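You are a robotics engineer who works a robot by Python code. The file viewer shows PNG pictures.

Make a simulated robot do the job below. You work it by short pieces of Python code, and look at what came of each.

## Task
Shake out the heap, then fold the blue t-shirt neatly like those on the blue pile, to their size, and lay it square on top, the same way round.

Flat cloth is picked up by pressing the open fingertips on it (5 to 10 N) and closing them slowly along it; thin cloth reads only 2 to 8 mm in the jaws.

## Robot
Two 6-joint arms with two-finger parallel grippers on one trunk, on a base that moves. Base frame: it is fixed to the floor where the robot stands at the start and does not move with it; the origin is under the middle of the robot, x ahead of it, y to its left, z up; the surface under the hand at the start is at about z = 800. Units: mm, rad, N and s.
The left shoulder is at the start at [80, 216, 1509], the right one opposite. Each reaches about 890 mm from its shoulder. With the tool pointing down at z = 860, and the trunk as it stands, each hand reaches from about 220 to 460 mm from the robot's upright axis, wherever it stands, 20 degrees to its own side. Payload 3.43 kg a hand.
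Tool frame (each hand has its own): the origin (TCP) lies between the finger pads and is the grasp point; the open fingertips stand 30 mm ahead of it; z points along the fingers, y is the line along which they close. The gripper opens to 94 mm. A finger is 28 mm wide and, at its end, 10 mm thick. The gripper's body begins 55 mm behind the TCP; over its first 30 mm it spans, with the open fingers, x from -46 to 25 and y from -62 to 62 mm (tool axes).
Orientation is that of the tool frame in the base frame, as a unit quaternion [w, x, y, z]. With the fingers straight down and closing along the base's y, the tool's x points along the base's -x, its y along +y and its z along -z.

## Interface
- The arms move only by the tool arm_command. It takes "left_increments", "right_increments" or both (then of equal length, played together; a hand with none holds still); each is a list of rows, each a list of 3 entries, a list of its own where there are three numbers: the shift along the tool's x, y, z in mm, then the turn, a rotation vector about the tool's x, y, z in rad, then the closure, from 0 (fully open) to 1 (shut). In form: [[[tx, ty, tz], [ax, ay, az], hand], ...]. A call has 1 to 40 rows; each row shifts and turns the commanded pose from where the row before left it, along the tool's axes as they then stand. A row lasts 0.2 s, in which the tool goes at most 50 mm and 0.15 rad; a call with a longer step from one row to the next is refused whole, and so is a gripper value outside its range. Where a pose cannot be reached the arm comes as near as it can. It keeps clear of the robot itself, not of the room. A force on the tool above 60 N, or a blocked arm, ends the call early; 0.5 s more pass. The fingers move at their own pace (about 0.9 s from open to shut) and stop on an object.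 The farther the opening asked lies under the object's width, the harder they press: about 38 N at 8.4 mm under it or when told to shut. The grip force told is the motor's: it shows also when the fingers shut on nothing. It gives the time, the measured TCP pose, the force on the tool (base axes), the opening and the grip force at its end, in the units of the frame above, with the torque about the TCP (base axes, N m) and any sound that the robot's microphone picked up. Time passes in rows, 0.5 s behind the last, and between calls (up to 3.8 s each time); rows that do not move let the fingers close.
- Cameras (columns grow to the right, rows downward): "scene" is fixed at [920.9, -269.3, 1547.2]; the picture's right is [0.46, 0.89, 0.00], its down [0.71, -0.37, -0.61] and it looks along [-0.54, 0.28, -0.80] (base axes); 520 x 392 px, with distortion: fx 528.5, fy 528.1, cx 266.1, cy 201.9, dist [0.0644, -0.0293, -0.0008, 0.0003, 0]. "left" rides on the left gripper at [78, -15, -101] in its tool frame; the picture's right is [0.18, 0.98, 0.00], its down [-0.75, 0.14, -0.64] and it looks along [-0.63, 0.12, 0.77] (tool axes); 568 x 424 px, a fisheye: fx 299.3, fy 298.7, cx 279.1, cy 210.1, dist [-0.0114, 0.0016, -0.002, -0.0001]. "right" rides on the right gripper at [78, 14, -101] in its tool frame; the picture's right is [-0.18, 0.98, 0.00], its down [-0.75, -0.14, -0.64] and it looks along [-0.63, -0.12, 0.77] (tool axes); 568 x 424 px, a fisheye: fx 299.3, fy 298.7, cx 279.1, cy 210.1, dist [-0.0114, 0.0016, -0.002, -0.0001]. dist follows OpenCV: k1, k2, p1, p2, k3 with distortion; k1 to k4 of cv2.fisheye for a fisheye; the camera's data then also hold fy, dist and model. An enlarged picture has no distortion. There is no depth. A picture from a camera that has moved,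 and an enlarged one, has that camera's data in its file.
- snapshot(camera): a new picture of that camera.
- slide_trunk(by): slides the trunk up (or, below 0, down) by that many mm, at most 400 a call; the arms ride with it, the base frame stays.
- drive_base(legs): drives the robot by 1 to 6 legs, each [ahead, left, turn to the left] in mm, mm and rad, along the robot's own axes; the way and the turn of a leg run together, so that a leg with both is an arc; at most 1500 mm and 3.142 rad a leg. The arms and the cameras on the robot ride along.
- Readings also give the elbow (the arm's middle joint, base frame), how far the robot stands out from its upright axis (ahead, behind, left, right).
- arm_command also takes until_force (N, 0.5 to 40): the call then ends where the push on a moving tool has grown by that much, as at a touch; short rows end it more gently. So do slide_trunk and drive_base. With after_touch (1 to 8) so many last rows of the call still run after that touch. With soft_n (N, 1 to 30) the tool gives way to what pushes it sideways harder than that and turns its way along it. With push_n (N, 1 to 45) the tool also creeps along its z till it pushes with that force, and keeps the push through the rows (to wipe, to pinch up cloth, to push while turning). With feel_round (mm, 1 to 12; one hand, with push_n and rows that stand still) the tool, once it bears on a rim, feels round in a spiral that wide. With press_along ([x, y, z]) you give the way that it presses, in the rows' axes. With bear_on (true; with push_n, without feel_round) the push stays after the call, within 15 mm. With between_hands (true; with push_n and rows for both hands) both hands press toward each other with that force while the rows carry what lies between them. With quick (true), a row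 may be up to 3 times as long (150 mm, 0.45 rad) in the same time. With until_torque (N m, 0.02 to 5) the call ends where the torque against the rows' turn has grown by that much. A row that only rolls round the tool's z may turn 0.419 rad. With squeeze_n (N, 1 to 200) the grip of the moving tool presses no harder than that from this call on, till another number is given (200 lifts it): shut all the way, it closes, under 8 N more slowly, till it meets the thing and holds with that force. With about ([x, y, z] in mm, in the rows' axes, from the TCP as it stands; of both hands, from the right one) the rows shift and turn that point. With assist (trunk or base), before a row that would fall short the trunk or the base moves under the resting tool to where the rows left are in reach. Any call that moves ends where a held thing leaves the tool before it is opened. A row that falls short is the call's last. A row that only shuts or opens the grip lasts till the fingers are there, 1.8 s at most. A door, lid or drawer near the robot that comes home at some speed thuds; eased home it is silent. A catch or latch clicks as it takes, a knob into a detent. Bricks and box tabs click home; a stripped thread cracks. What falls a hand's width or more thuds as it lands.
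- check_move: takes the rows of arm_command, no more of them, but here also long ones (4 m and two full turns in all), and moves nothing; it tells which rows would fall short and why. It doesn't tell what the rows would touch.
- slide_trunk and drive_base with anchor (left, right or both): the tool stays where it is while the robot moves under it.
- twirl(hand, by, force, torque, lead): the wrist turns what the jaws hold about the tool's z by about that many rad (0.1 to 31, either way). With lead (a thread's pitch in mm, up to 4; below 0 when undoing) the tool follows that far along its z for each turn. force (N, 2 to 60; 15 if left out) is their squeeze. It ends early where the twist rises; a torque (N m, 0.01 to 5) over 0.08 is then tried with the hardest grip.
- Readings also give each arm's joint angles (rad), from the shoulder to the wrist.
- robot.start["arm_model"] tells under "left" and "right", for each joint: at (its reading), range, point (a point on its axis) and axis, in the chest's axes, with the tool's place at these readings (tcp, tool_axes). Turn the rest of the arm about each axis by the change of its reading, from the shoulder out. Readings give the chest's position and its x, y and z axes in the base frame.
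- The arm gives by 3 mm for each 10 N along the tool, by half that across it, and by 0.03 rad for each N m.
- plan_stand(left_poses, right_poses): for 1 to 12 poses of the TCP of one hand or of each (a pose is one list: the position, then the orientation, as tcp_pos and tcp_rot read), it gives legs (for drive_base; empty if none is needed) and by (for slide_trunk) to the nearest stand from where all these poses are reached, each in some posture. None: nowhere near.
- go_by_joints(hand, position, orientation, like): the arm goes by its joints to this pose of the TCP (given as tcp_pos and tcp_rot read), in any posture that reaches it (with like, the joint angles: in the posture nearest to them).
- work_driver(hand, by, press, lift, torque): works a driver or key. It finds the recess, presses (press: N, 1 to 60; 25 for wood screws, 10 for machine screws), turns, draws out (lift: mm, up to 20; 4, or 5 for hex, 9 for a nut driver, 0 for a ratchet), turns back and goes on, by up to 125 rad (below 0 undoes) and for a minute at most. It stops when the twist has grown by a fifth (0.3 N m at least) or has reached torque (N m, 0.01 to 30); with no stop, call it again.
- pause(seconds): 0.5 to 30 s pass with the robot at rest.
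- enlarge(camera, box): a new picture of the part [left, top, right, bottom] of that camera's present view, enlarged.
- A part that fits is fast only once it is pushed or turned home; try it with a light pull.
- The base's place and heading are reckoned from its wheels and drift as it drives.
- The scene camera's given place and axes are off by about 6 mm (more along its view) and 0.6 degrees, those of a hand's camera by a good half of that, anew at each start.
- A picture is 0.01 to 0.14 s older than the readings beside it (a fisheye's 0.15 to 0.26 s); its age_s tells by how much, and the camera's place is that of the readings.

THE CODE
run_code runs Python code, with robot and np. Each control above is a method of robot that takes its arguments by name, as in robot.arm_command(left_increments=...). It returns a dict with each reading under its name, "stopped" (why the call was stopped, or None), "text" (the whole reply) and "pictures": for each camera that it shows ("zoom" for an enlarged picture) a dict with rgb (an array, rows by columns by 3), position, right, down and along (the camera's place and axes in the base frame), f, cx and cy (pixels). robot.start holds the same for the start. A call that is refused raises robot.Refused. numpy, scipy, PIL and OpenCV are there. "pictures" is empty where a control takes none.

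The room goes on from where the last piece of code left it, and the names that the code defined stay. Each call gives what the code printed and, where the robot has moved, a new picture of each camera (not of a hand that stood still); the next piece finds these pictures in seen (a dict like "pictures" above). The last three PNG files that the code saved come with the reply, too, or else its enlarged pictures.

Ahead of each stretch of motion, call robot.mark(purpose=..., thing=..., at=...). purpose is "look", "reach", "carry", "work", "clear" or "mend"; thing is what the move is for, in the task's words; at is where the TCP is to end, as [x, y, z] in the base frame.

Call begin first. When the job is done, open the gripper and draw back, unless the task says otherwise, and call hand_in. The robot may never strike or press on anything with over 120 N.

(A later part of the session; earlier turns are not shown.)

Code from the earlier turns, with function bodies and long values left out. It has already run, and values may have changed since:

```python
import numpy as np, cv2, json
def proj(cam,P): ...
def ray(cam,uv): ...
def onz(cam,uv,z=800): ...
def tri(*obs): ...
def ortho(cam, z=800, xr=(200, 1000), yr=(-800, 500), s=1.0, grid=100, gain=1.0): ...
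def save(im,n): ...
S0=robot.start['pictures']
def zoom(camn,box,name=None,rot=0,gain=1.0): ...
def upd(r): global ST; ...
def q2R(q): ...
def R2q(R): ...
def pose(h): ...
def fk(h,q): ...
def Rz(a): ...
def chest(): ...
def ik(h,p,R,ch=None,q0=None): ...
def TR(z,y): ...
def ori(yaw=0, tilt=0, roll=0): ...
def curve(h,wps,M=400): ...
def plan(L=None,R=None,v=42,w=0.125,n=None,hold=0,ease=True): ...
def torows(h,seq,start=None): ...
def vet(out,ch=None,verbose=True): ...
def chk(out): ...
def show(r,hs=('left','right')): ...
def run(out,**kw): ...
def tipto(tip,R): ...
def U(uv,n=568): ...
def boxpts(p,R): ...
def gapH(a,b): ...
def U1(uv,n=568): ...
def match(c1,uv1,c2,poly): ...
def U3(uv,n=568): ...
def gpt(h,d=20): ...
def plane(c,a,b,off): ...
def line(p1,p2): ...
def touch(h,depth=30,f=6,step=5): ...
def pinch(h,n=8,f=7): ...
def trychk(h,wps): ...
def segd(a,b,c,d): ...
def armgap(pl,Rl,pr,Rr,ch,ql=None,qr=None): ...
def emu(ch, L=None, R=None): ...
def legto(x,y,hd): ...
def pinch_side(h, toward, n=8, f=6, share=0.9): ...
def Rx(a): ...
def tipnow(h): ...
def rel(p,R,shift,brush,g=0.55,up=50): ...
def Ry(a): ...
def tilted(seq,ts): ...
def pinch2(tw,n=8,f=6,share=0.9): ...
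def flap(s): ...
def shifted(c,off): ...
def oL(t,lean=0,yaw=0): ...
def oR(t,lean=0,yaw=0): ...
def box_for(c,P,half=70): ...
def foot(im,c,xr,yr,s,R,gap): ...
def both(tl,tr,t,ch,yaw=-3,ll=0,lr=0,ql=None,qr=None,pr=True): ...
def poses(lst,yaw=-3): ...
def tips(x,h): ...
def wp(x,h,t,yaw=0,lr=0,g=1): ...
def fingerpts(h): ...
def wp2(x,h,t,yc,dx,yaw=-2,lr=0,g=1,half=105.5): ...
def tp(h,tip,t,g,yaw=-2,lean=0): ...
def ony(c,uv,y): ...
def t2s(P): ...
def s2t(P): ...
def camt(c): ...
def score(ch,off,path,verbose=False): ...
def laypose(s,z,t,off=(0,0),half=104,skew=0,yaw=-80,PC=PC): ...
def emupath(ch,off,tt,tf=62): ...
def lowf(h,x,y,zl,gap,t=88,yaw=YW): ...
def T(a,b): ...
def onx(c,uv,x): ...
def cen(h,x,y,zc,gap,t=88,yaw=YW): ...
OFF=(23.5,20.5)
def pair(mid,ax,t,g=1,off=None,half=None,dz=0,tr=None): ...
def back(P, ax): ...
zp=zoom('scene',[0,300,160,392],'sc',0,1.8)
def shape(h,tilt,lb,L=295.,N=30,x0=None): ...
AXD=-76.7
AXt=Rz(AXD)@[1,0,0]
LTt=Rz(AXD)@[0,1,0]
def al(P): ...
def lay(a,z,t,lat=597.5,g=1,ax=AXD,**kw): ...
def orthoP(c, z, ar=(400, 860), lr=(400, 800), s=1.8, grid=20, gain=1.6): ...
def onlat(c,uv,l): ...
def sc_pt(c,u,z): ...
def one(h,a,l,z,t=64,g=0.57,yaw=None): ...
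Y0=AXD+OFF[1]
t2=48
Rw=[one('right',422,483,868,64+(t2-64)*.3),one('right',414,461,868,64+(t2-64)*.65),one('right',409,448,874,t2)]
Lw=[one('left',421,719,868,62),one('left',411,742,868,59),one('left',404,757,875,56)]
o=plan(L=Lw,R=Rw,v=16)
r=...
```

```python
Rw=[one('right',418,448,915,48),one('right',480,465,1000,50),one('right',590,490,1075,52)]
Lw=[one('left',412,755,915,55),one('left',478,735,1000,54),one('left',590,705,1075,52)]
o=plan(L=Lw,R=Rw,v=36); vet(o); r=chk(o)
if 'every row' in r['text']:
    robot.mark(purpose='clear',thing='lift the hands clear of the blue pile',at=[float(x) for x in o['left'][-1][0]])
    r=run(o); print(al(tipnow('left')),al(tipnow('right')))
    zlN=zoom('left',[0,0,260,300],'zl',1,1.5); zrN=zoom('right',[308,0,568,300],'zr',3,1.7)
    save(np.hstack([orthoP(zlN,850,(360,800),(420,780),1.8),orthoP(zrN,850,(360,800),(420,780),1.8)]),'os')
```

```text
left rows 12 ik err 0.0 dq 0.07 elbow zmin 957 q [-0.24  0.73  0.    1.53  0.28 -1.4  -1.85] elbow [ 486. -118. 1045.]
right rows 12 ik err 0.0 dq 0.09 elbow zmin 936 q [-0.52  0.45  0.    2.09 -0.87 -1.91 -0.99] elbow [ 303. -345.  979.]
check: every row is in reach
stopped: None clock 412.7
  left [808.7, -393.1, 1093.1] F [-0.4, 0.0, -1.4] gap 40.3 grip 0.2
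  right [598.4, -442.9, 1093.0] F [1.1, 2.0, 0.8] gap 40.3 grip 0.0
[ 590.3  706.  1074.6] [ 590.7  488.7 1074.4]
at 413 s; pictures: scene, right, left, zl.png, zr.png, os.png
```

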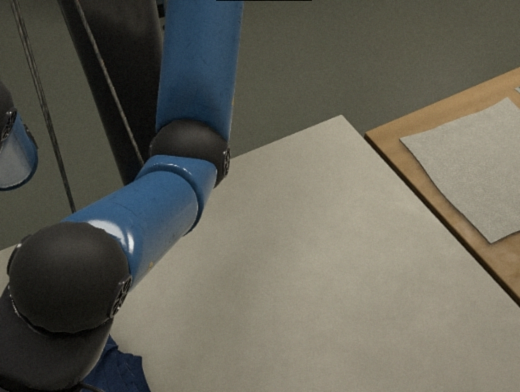

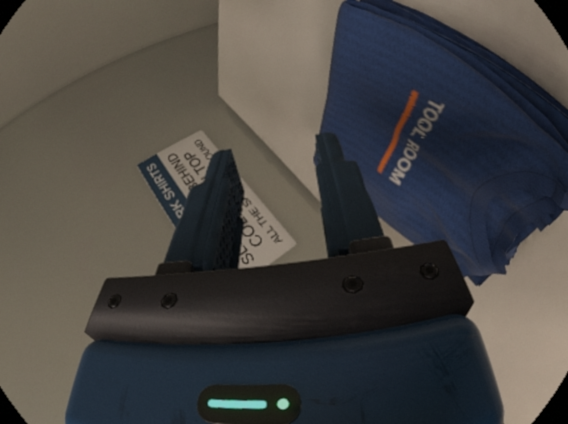

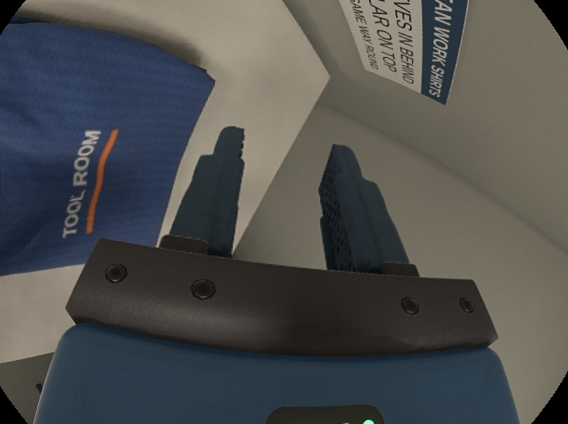

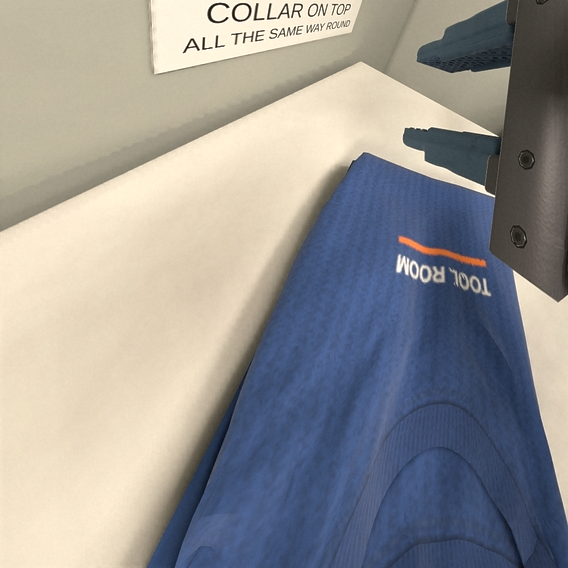

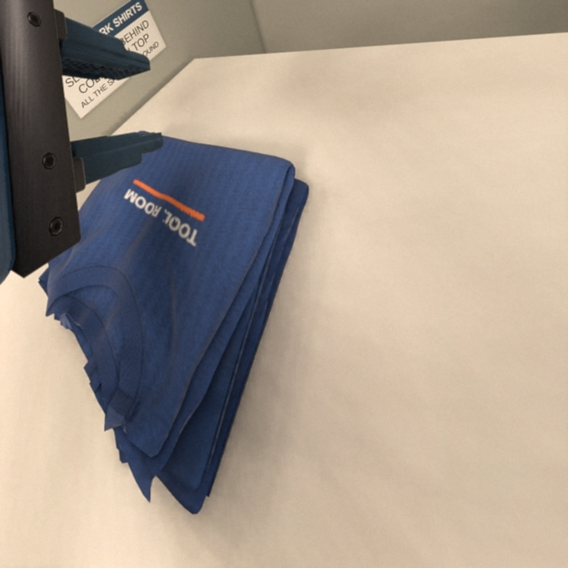

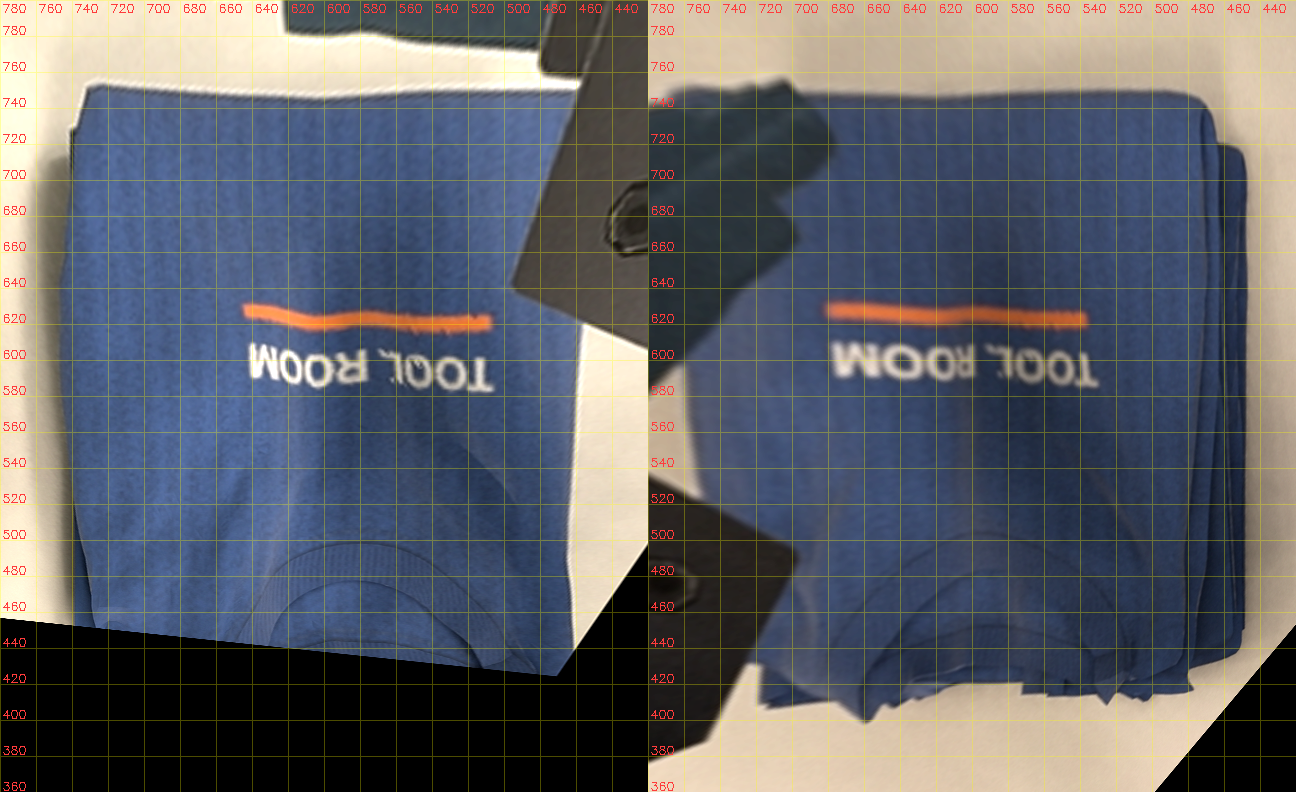

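```python
def zoomP(cam,P,half):
    c=robot.snapshot(camera=cam)['pictures'][cam]; u=proj(c,P); u=np.clip(u,[half,half],[568-half,424-half])
    return zoom(cam,[int(u[0]-half),int(u[1]-half),int(u[0]+half),int(u[1]+half)],None)
Pm=AXt*600+LTt*600+[0,0,870]
zlO=zoomP('left',Pm,110); zrO=zoomP('right',Pm,110)
from scipy.ndimage import gaussian_filter as gf
def hp(c,z):
    im=orthoP(c,z,(400,770),(450,760),1.0,0,1.0).astype(float); g=np.log(im.mean(2)+5); m=im.sum(2)>0
    return gf(g,0.9)-gf(g,4),m
zs_=np.arange(830,905,1.5); C=[]
for z in zs_:
    a,ma=hp(zlO,z); b,mb=hp(zrO,z); C.append(gf(a*b,9)/np.sqrt(gf(a*a,9)*gf(b*b,9)+1e-12)*(ma&mb))
C=np.array(C); Z=zs_[C.argmax(0)]; Q=C.max(0)
for i in range(20,370,30): print(770-i,' '.join(('%4.0f'%Z[i,j]) if Q[i,j]>0.35 else '   .' for j in range(35,300,25)))
print('lat',[760-j for j in range(35,300,25)])
save(np.hstack([orthoP(zlO,872,(380,780),(430,770),1.9,0),orthoP(zrO,872,(380,780),(430,770),1.9,0,1.8)]),'os')
```

```text
750  846    .  856  852  852  845  846  852  852  852    .
720    .    .  862  852  852  854  856  857  858  858    .
690    .    .  839  836  846  846  840  856  845    .    .
660    .    .    .    .  845  834  894  842  856    .    .
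630    .    .    .  862  854  834  850  846    .    .    .
600    .  858    .    .    .    .  852  852    .  833  858
570    .    .    .    .  845    .  834  852    .    .  858
540    .  848  848    .    .  869  845    .    .    .  858
510    .    .    .    .    .    .    .  854  870    .  896
480    .    .    .    .    .    .    .    .    .  904    .
450    .    .    .    .    .    .    .    .    .    .    .
420    .    .    .    .    .    .    .    .    .    .    .
lat [725, 700, 675, 650, 625, 600, 575, 550, 525, 500, 475]
at 413 s; pictures: os.png
```

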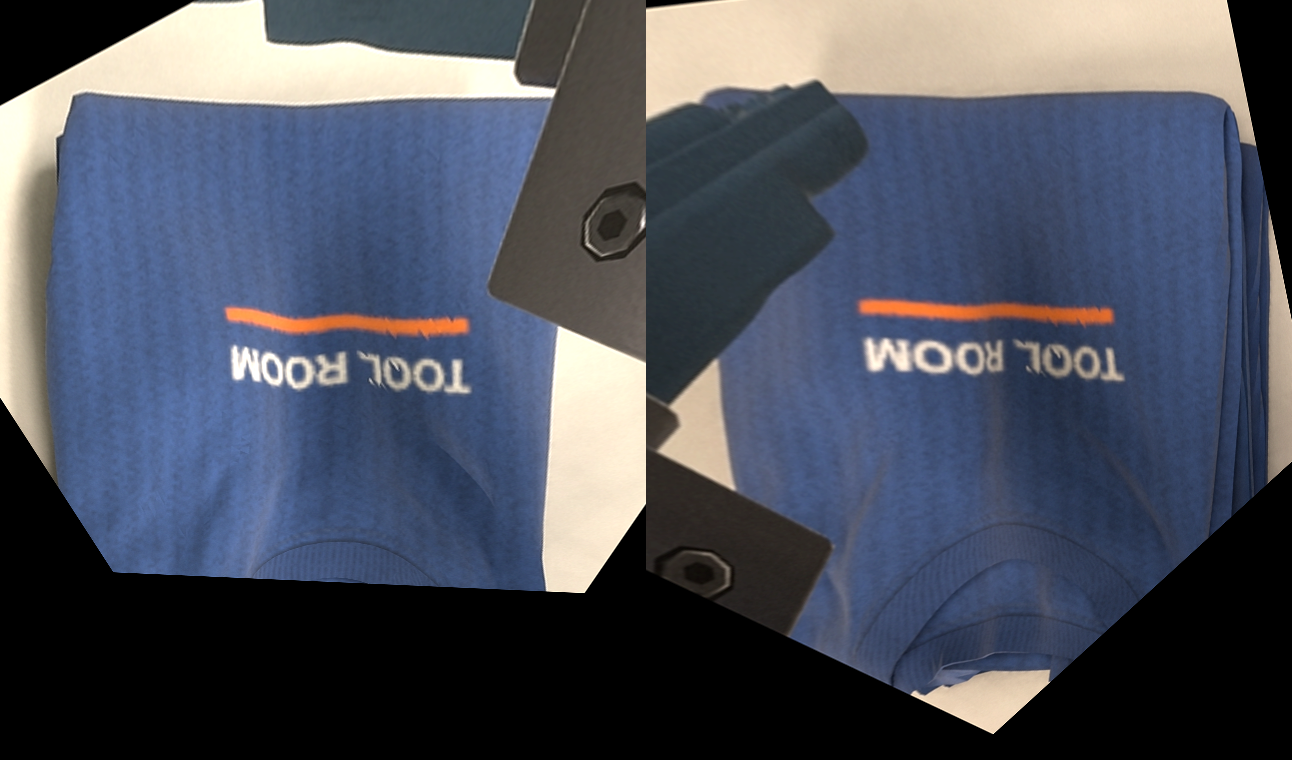

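```python
Rw=[one('right',650,540,985,42,0.8,yaw=-54),one('right',686,590,905,31,1,yaw=-51),one('right',690,597,858,28,1,yaw=-50)]
A=oL(50,0,-38)
Lw=[one('left',500,700,1095,52,0.57,yaw=-49),one('left',380,680,1112,51,0.57,yaw=-43),(tipto((700,-130,1120),A),A,0.57)]
o=plan(L=Lw,R=Rw,v=36); vet(o); r=chk(o)
p,A,_=one('right',722,597,820,28,1,yaw=-50); print(ik('right',p,A,None,[-0.3,0.6,0,1.5,-0.4,-1.7,-1.0])[:2])
print(min(gapH(a[:2],b[:2]) for a,b in zip(o['left'],o['right'])))
```

```text
left rows 13 ik err 3.0 dq 0.10 elbow zmin 973 q [ 0.18  0.41  0.    2.45  0.43 -2.01 -1.72] elbow [436.   1. 973.]
right rows 13 ik err 0.0 dq 0.12 elbow zmin 978 q [-0.21  0.62  0.    1.22 -0.33 -1.47 -0.85] elbow [ 355. -409. 1017.]
check: left hand would fall short: row 13 (row 13: joint 5 at its end (1 is at the shoulder); short by 7.0 mm and 0.017 rad; the last pose is in reach with the trunk moved by 50.0 mm; with assist the robot looks for a place from which the rows are in reach)
(array([-0.15797877,  0.65304216,  0.        ,  1.04279332, -0.31446439,
       -1.31987347, -0.85817279]), 3.296298843129043e-13)
99.76836036776339
at 413 s; pictures: scene
```

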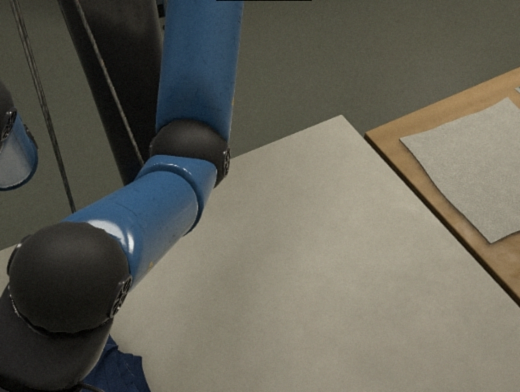

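```python
A=oL(53,0,-38)
Lw=[one('left',500,705,1085,52,0.35,yaw=-49),one('left',400,700,1092,52,0.1,yaw=-43),(tipto((735,-140,1095),A),A,0.0)]
o=plan(L=Lw,R=Rw,v=36); vet(o); r=chk(o)
if 'every row' in r['text']:
    robot.mark(purpose='mend',thing='slide the blue pile back to its place',at=[float(x) for x in Rw[-1][0]])
    r=run(o); print(al(tipnow('right')))
    zrP=zoom('right',[120,0,460,300],'zr',3,1.8)
    zsP=zoom('scene',[50,315,160,392],'sc',0,2.0)
```

```text
left rows 13 ik err 0.0 dq 0.08 elbow zmin 964 q [ 0.18  0.36  0.    2.34  0.41 -1.82 -1.78] elbow [421.   2. 964.]
right rows 13 ik err 0.0 dq 0.14 elbow zmin 978 q [-0.21  0.62  0.    1.22 -0.33 -1.47 -0.85] elbow [ 355. -409. 1017.]
check: every row is in reach
stopped: None clock 415.9
  left [716.1, -125.5, 1113.9] F [0.4, -1.3, 0.1] gap 93.9 grip 0.0
  right [730.9, -523.6, 885.1] F [1.0, 1.3, 2.4] gap 0.0 grip 29.2
[690.5 597.2 858.7]
at 416 s; pictures: scene, right, left, zr.png, sc.png
```

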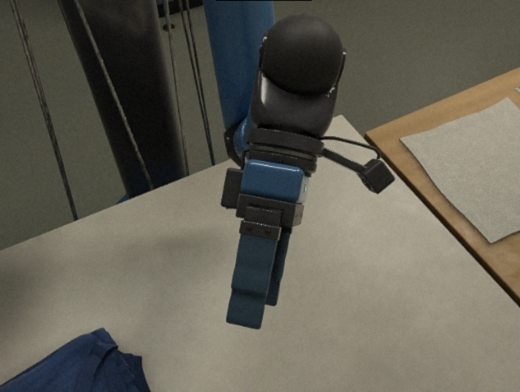

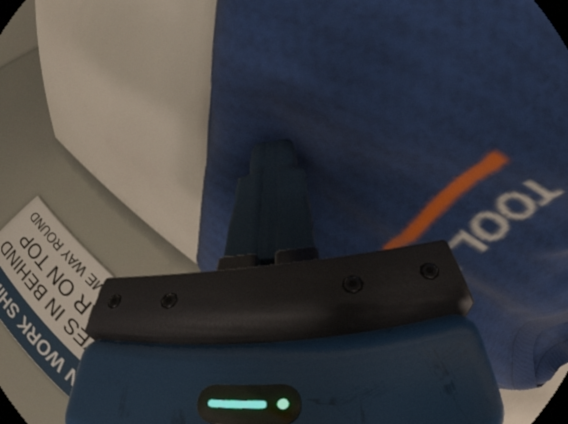

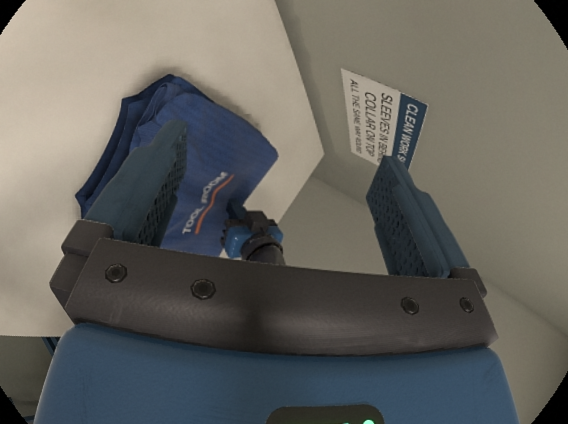

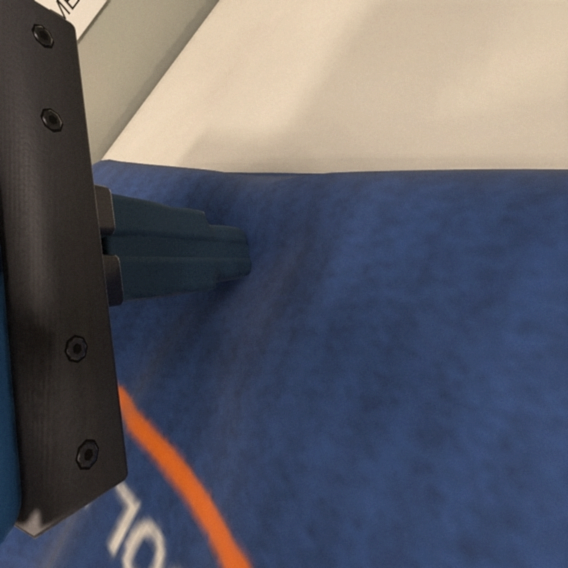

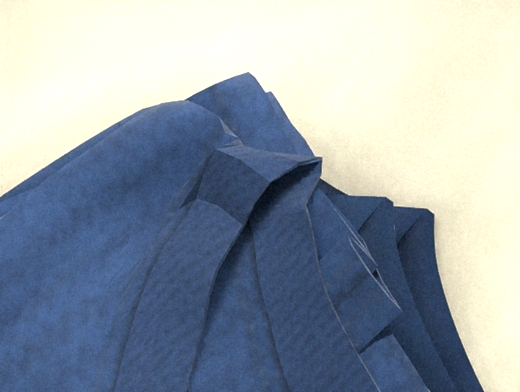

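```python
p,Rr_=pose('right'); dn=(Rr_.T@np.array([0,0,-1.])).tolist()
r=upd(robot.arm_command(right_increments=[[[0,0,0],[0,0,0],1]]*8,push_n=4.5,press_along=dn,bear_on=True)); show(r,['right']); print(al(tipnow('right')),r['text'][:300])
zrP=zoom('right',[120,0,460,300],'zr',3,1.8); zlP=zoom('left',[70,60,310,280],'zl',1,1.5)
```

```text
stopped: None clock 418.0
  right [731.4, -523.8, 880.6] F [1.5, 1.1, 3.7] gap 0.0 grip 29.4
[690.9 597.6 854.2] clock: 418.0
left_tcp_pos: [716.1, -125.6, 1113.9]
left_tcp_rot: [0.4, 0.805, 0.392, 0.197]
left_force: [0.5, -1.4, 0.2]
left_mean force: [0.47, -1.29, 0.18]
left_moment: [0.07, -0.22, -0.03]
left_finger_gap: 93.9
left_grip_force: 0.1
left_joint angles: [0.178, 0.368, 0.0, 2.34, 0.407, -1.826, -1.78
at 418 s; pictures: scene, right, zr.png, zl.png
```

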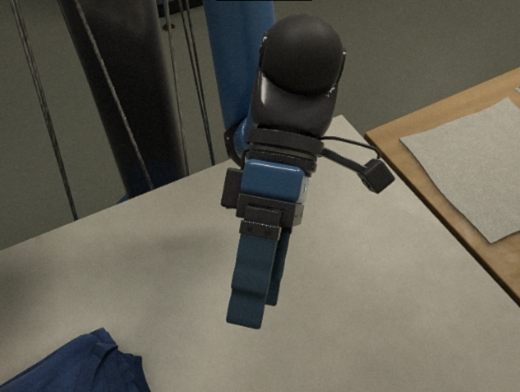

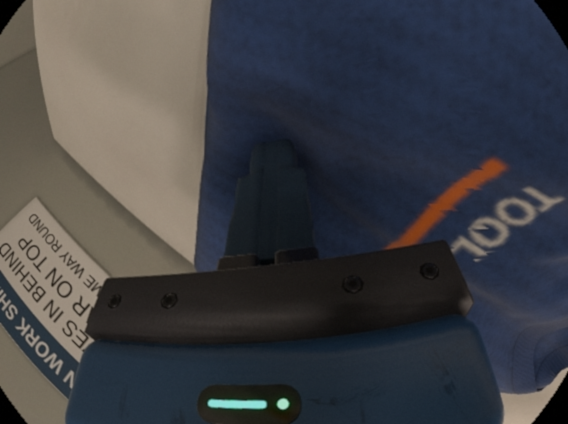

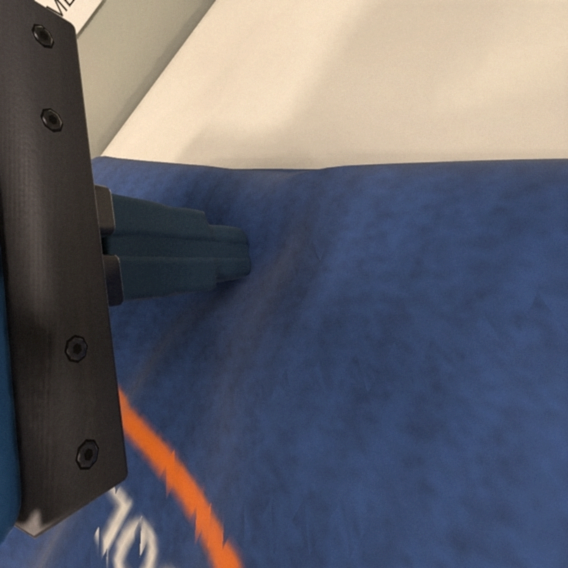

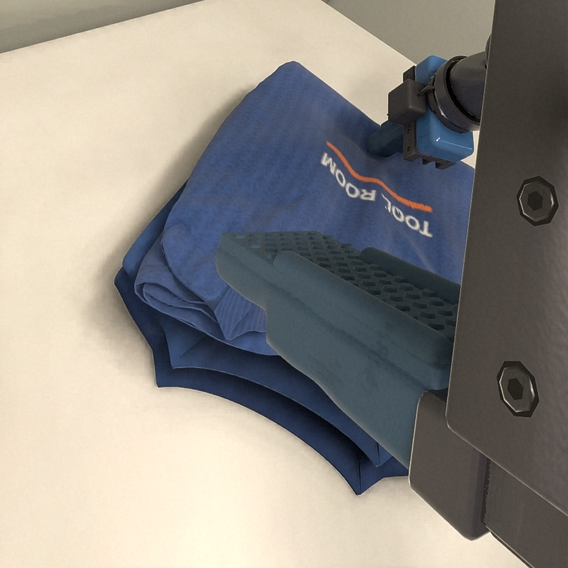

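```python
p,Rr_=pose('right'); st=(Rr_.T@AXt)
rows=[[[0,0,0],[0,0,0],1]]*3+[[(st*d).tolist(),[0,0,0],1] for d in(2,4,4,4,2)]
r=upd(robot.arm_command(right_increments=rows,push_n=6,press_along=dn,bear_on=True)); show(r,['right']); print(al(tipnow('right')))
zlP2=zoom('left',[70,60,310,280],'zl',1,1.5); zsP2=zoom('scene',[50,315,160,392],'sc',0,2.0)
```

```text
stopped: None clock 419.9
  right [734.5, -538.2, 876.7] F [-0.2, 5.1, 5.3] gap 0.0 grip 29.6
[705.6 597.4 850.3]
at 420 s; pictures: scene, right, zl.png, sc.png
```

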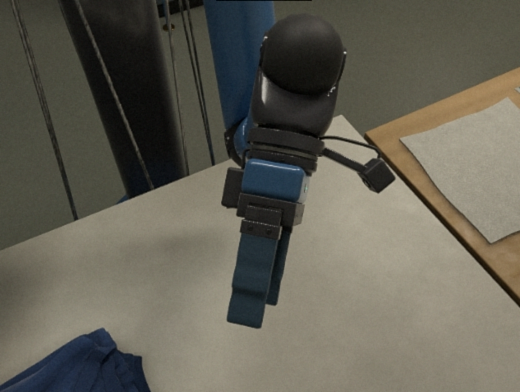

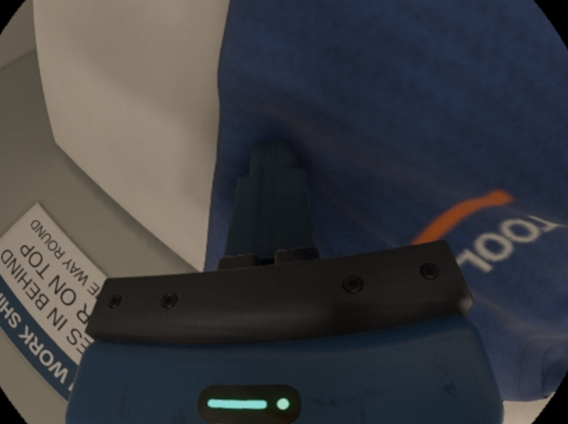

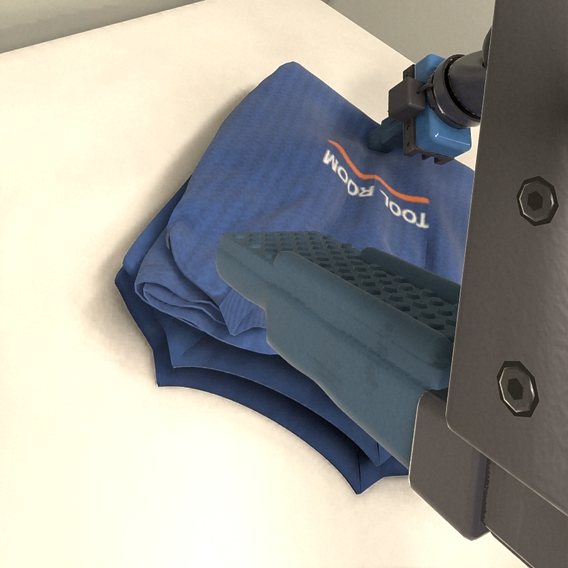

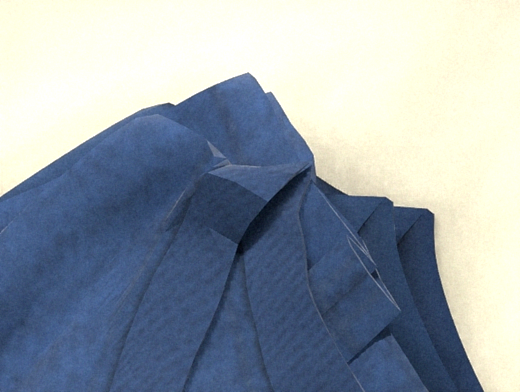

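```python
p,Rr_=pose('right')
seq=[(p-AXt*d+[0,0,dz],Rr_,1) for d,dz in((2,-0.5),(6,-1),(10,-1),(14,-1),(17,-0.5),(18,1),(18,7),(18,18),(18,34),(18,50))]
o={'right':seq}; r=chk(o)
if 'every row' in r['text']:
    robot.mark(purpose='mend',thing='stroke the top layer of the blue t-shirt back',at=[float(x) for x in seq[-1][0]])
    r=run(o); print(al(tipnow('right')))
    zlP3=zoom('left',[70,60,310,280],'zl',1,1.5); zsP3=zoom('scene',[50,315,160,392],'sc',0,2.0); zrP3=zoom('right',[140,0,568,330],'zr',3,1.8)
```

```text
check: every row is in reach
stopped: None clock 422.4
  right [730.6, -521.9, 924.2] F [1.3, 0.1, -1.3] gap 0.0 grip 29.4
[688.8 597.3 897.8]
at 422 s; pictures: scene, right, zl.png, sc.png, zr.png
```

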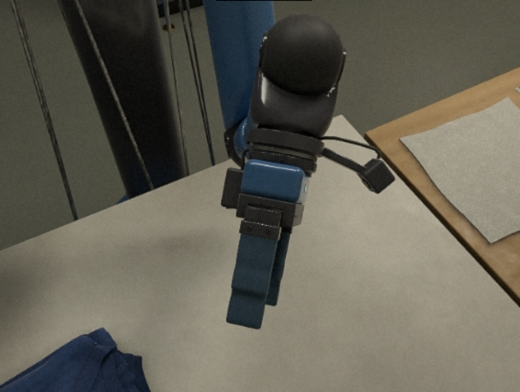

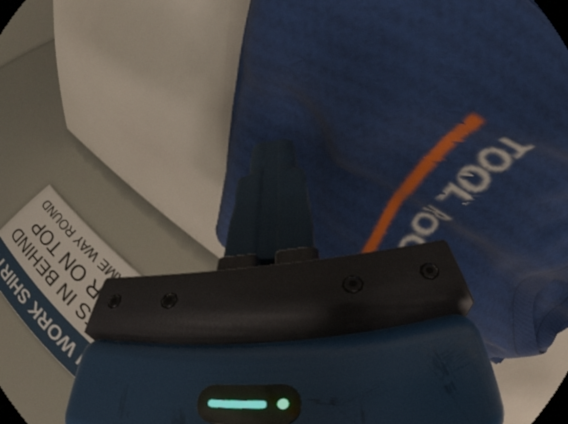

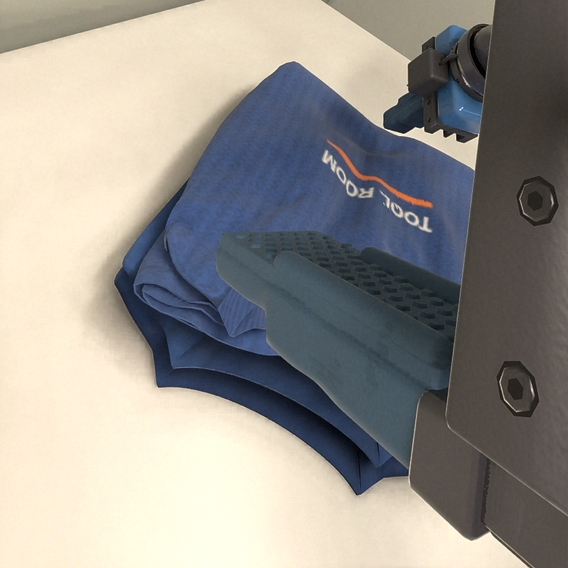

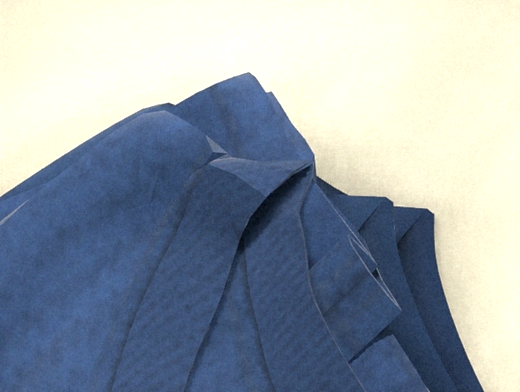

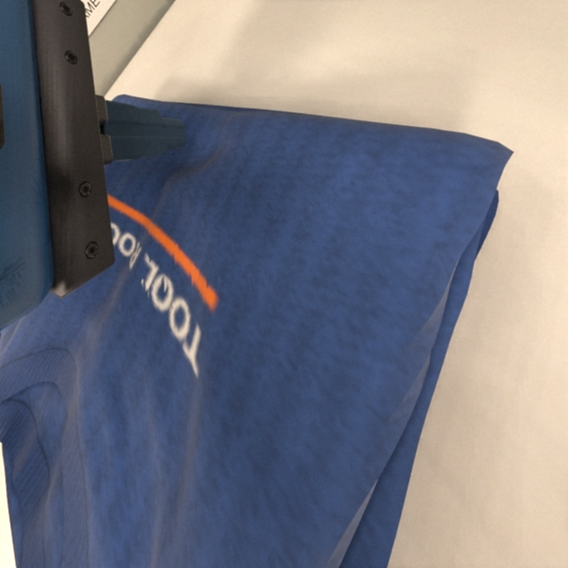

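```python
Rw=[one('right',665,565,965,36,0.7,yaw=-51),one('right',610,510,1045,47,0.25,yaw=-51),one('right',550,470,1095,53,0.0,yaw=-50)]
o=plan(R=Rw,v=36); vet(o); r=chk(o)
if 'every row' in r['text']:
    robot.mark(purpose='clear',thing='draw the hand back from the blue pile',at=[float(x) for x in Rw[-1][0]])
    r=run(o); print(al(tipnow('right')))
    zrQ=zoom('right',[300,0,568,290],'zr',3,1.7)
    zlQ=zoom('left',[70,60,310,280],'zl',1,1.5)
    save(np.hstack([orthoP(zrQ,855,(360,800),(420,780),1.8,20,1.8),orthoP(zlQ,855,(360,800),(420,780),1.8,20,1.6)]),'os')
```

```text
right rows 11 ik err 0.0 dq 0.13 elbow zmin 973 q [-0.61  0.41  0.    2.24 -0.9  -1.96 -1.1 ] elbow [ 289. -331.  973.]
check: every row is in reach
stopped: None clock 425.0
  right [568.6, -409.7, 1114.5] F [3.3, 1.7, 0.5] gap 92.1 grip 0.1
[ 550.9  469.8 1096.3]
at 425 s; pictures: scene, right, zr.png, zl.png, os.png
```

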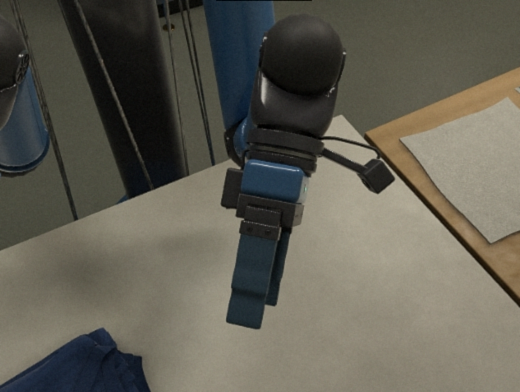

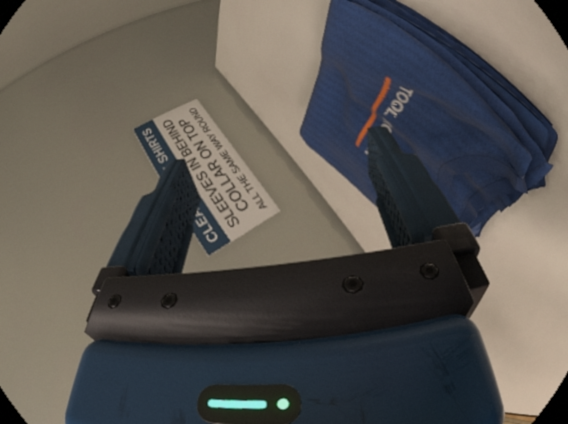

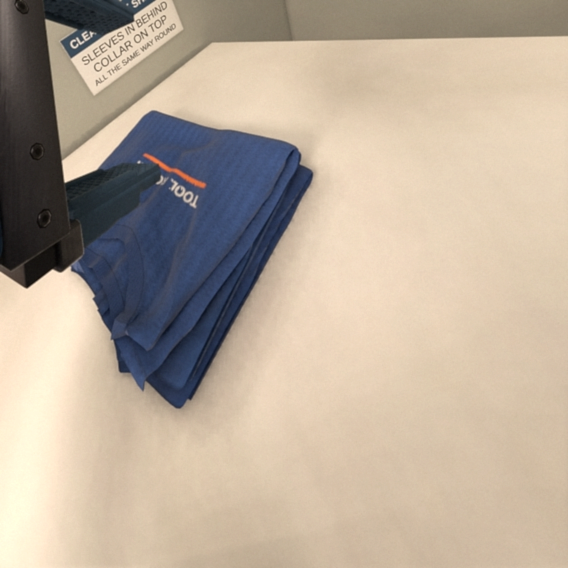

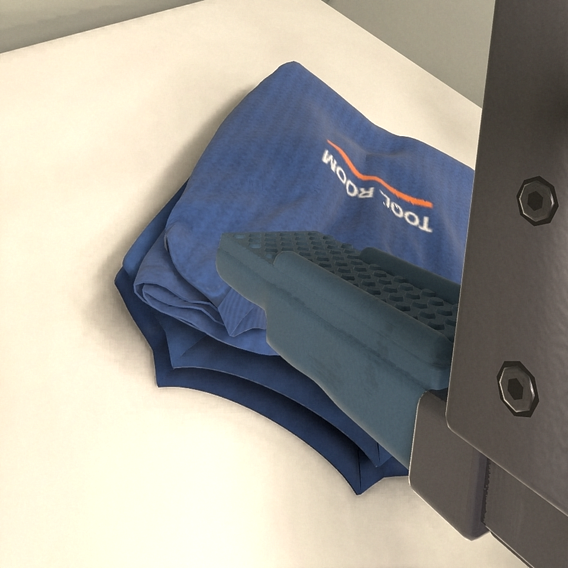

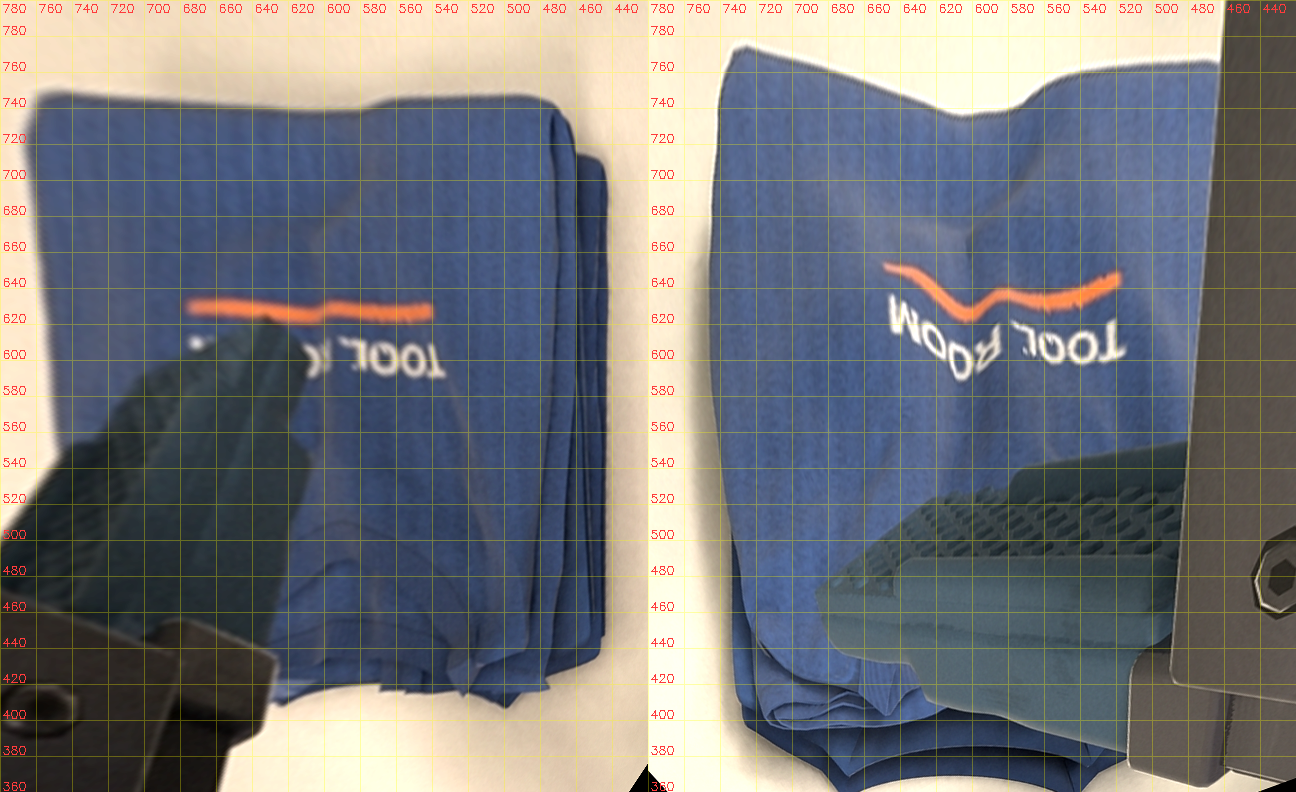

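```python
def TT(nm,a,b):
    p,e=tri(a,b); print(nm,al(p),round(e[0],1))
TT('far fold corner',(zlQ,U1((294,62))),(zrQ,U3((152,111))))
TT('bar far end',(zlQ,U1((328,141))),(zrQ,U3((144,155))))
TT('bar near end',(zlQ,U1((431,205))),(zrQ,U3((205,186))))
print('near fold corner',al(onlat(zrQ,U3((299,151)),467)),'pile low fold',al(onlat(zrQ,U3((312,173)),455)))
print('hem near corner',al(onz(zrQ,U3((142,389)),848)),'far neck',al(onz(zlQ,U1((232,339)),850)),'pile far neck',al(onz(zlQ,U1((172,367)),820)))
zsF=zoom('scene',[50,315,160,392],None)
print('pile shift',np.round(onz(zsF,(433,213),806)-onz(zp,(397,287),806)))
z0=S0['scene']; z1=robot.snapshot(camera='scene')['pictures']['scene']
save(np.hstack([z0['rgb'],z1['rgb']]),'cmp'); show({})
```

```text
far fold corner [727.  726.5 876.3] 0.4
bar far end [617.6 649.4 876.9] 0.1
bar near end [618.4 527.7 873. ] 0.8
near fold corner [736.2 467.  854.6] pile low fold [729.7 455.  823.7]
hem near corner [416.3 478.7 848. ] far neck [405.1 645.3 850. ] pile far neck [391.7 668.8 820. ]
pile shift [-8. 31.  0.]
stopped: None clock None
  left [716.2, -125.7, 1113.9] F [0.3, -1.2, 0.2] gap 93.9 grip 0.1
  right [568.6, -409.7, 1114.5] F [3.3, 1.7, 0.5] gap 92.1 grip 0.1
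at 425 s; pictures: cmp.png
```

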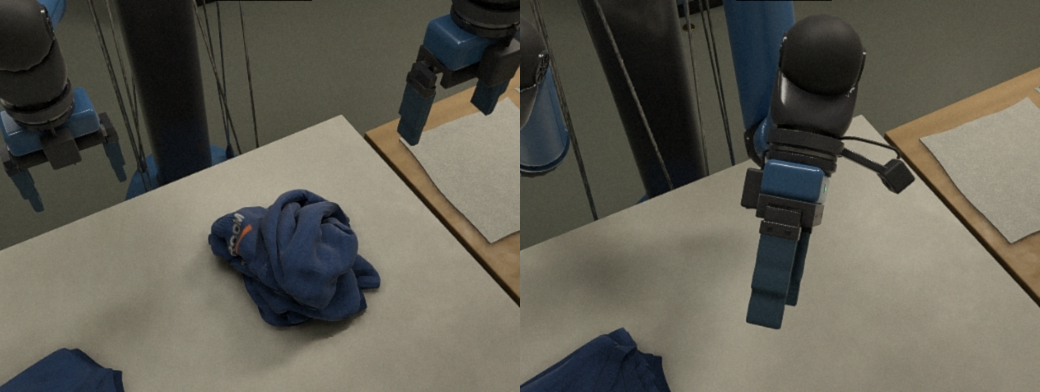

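Request:
hand_in()

```text
Handed in.
```

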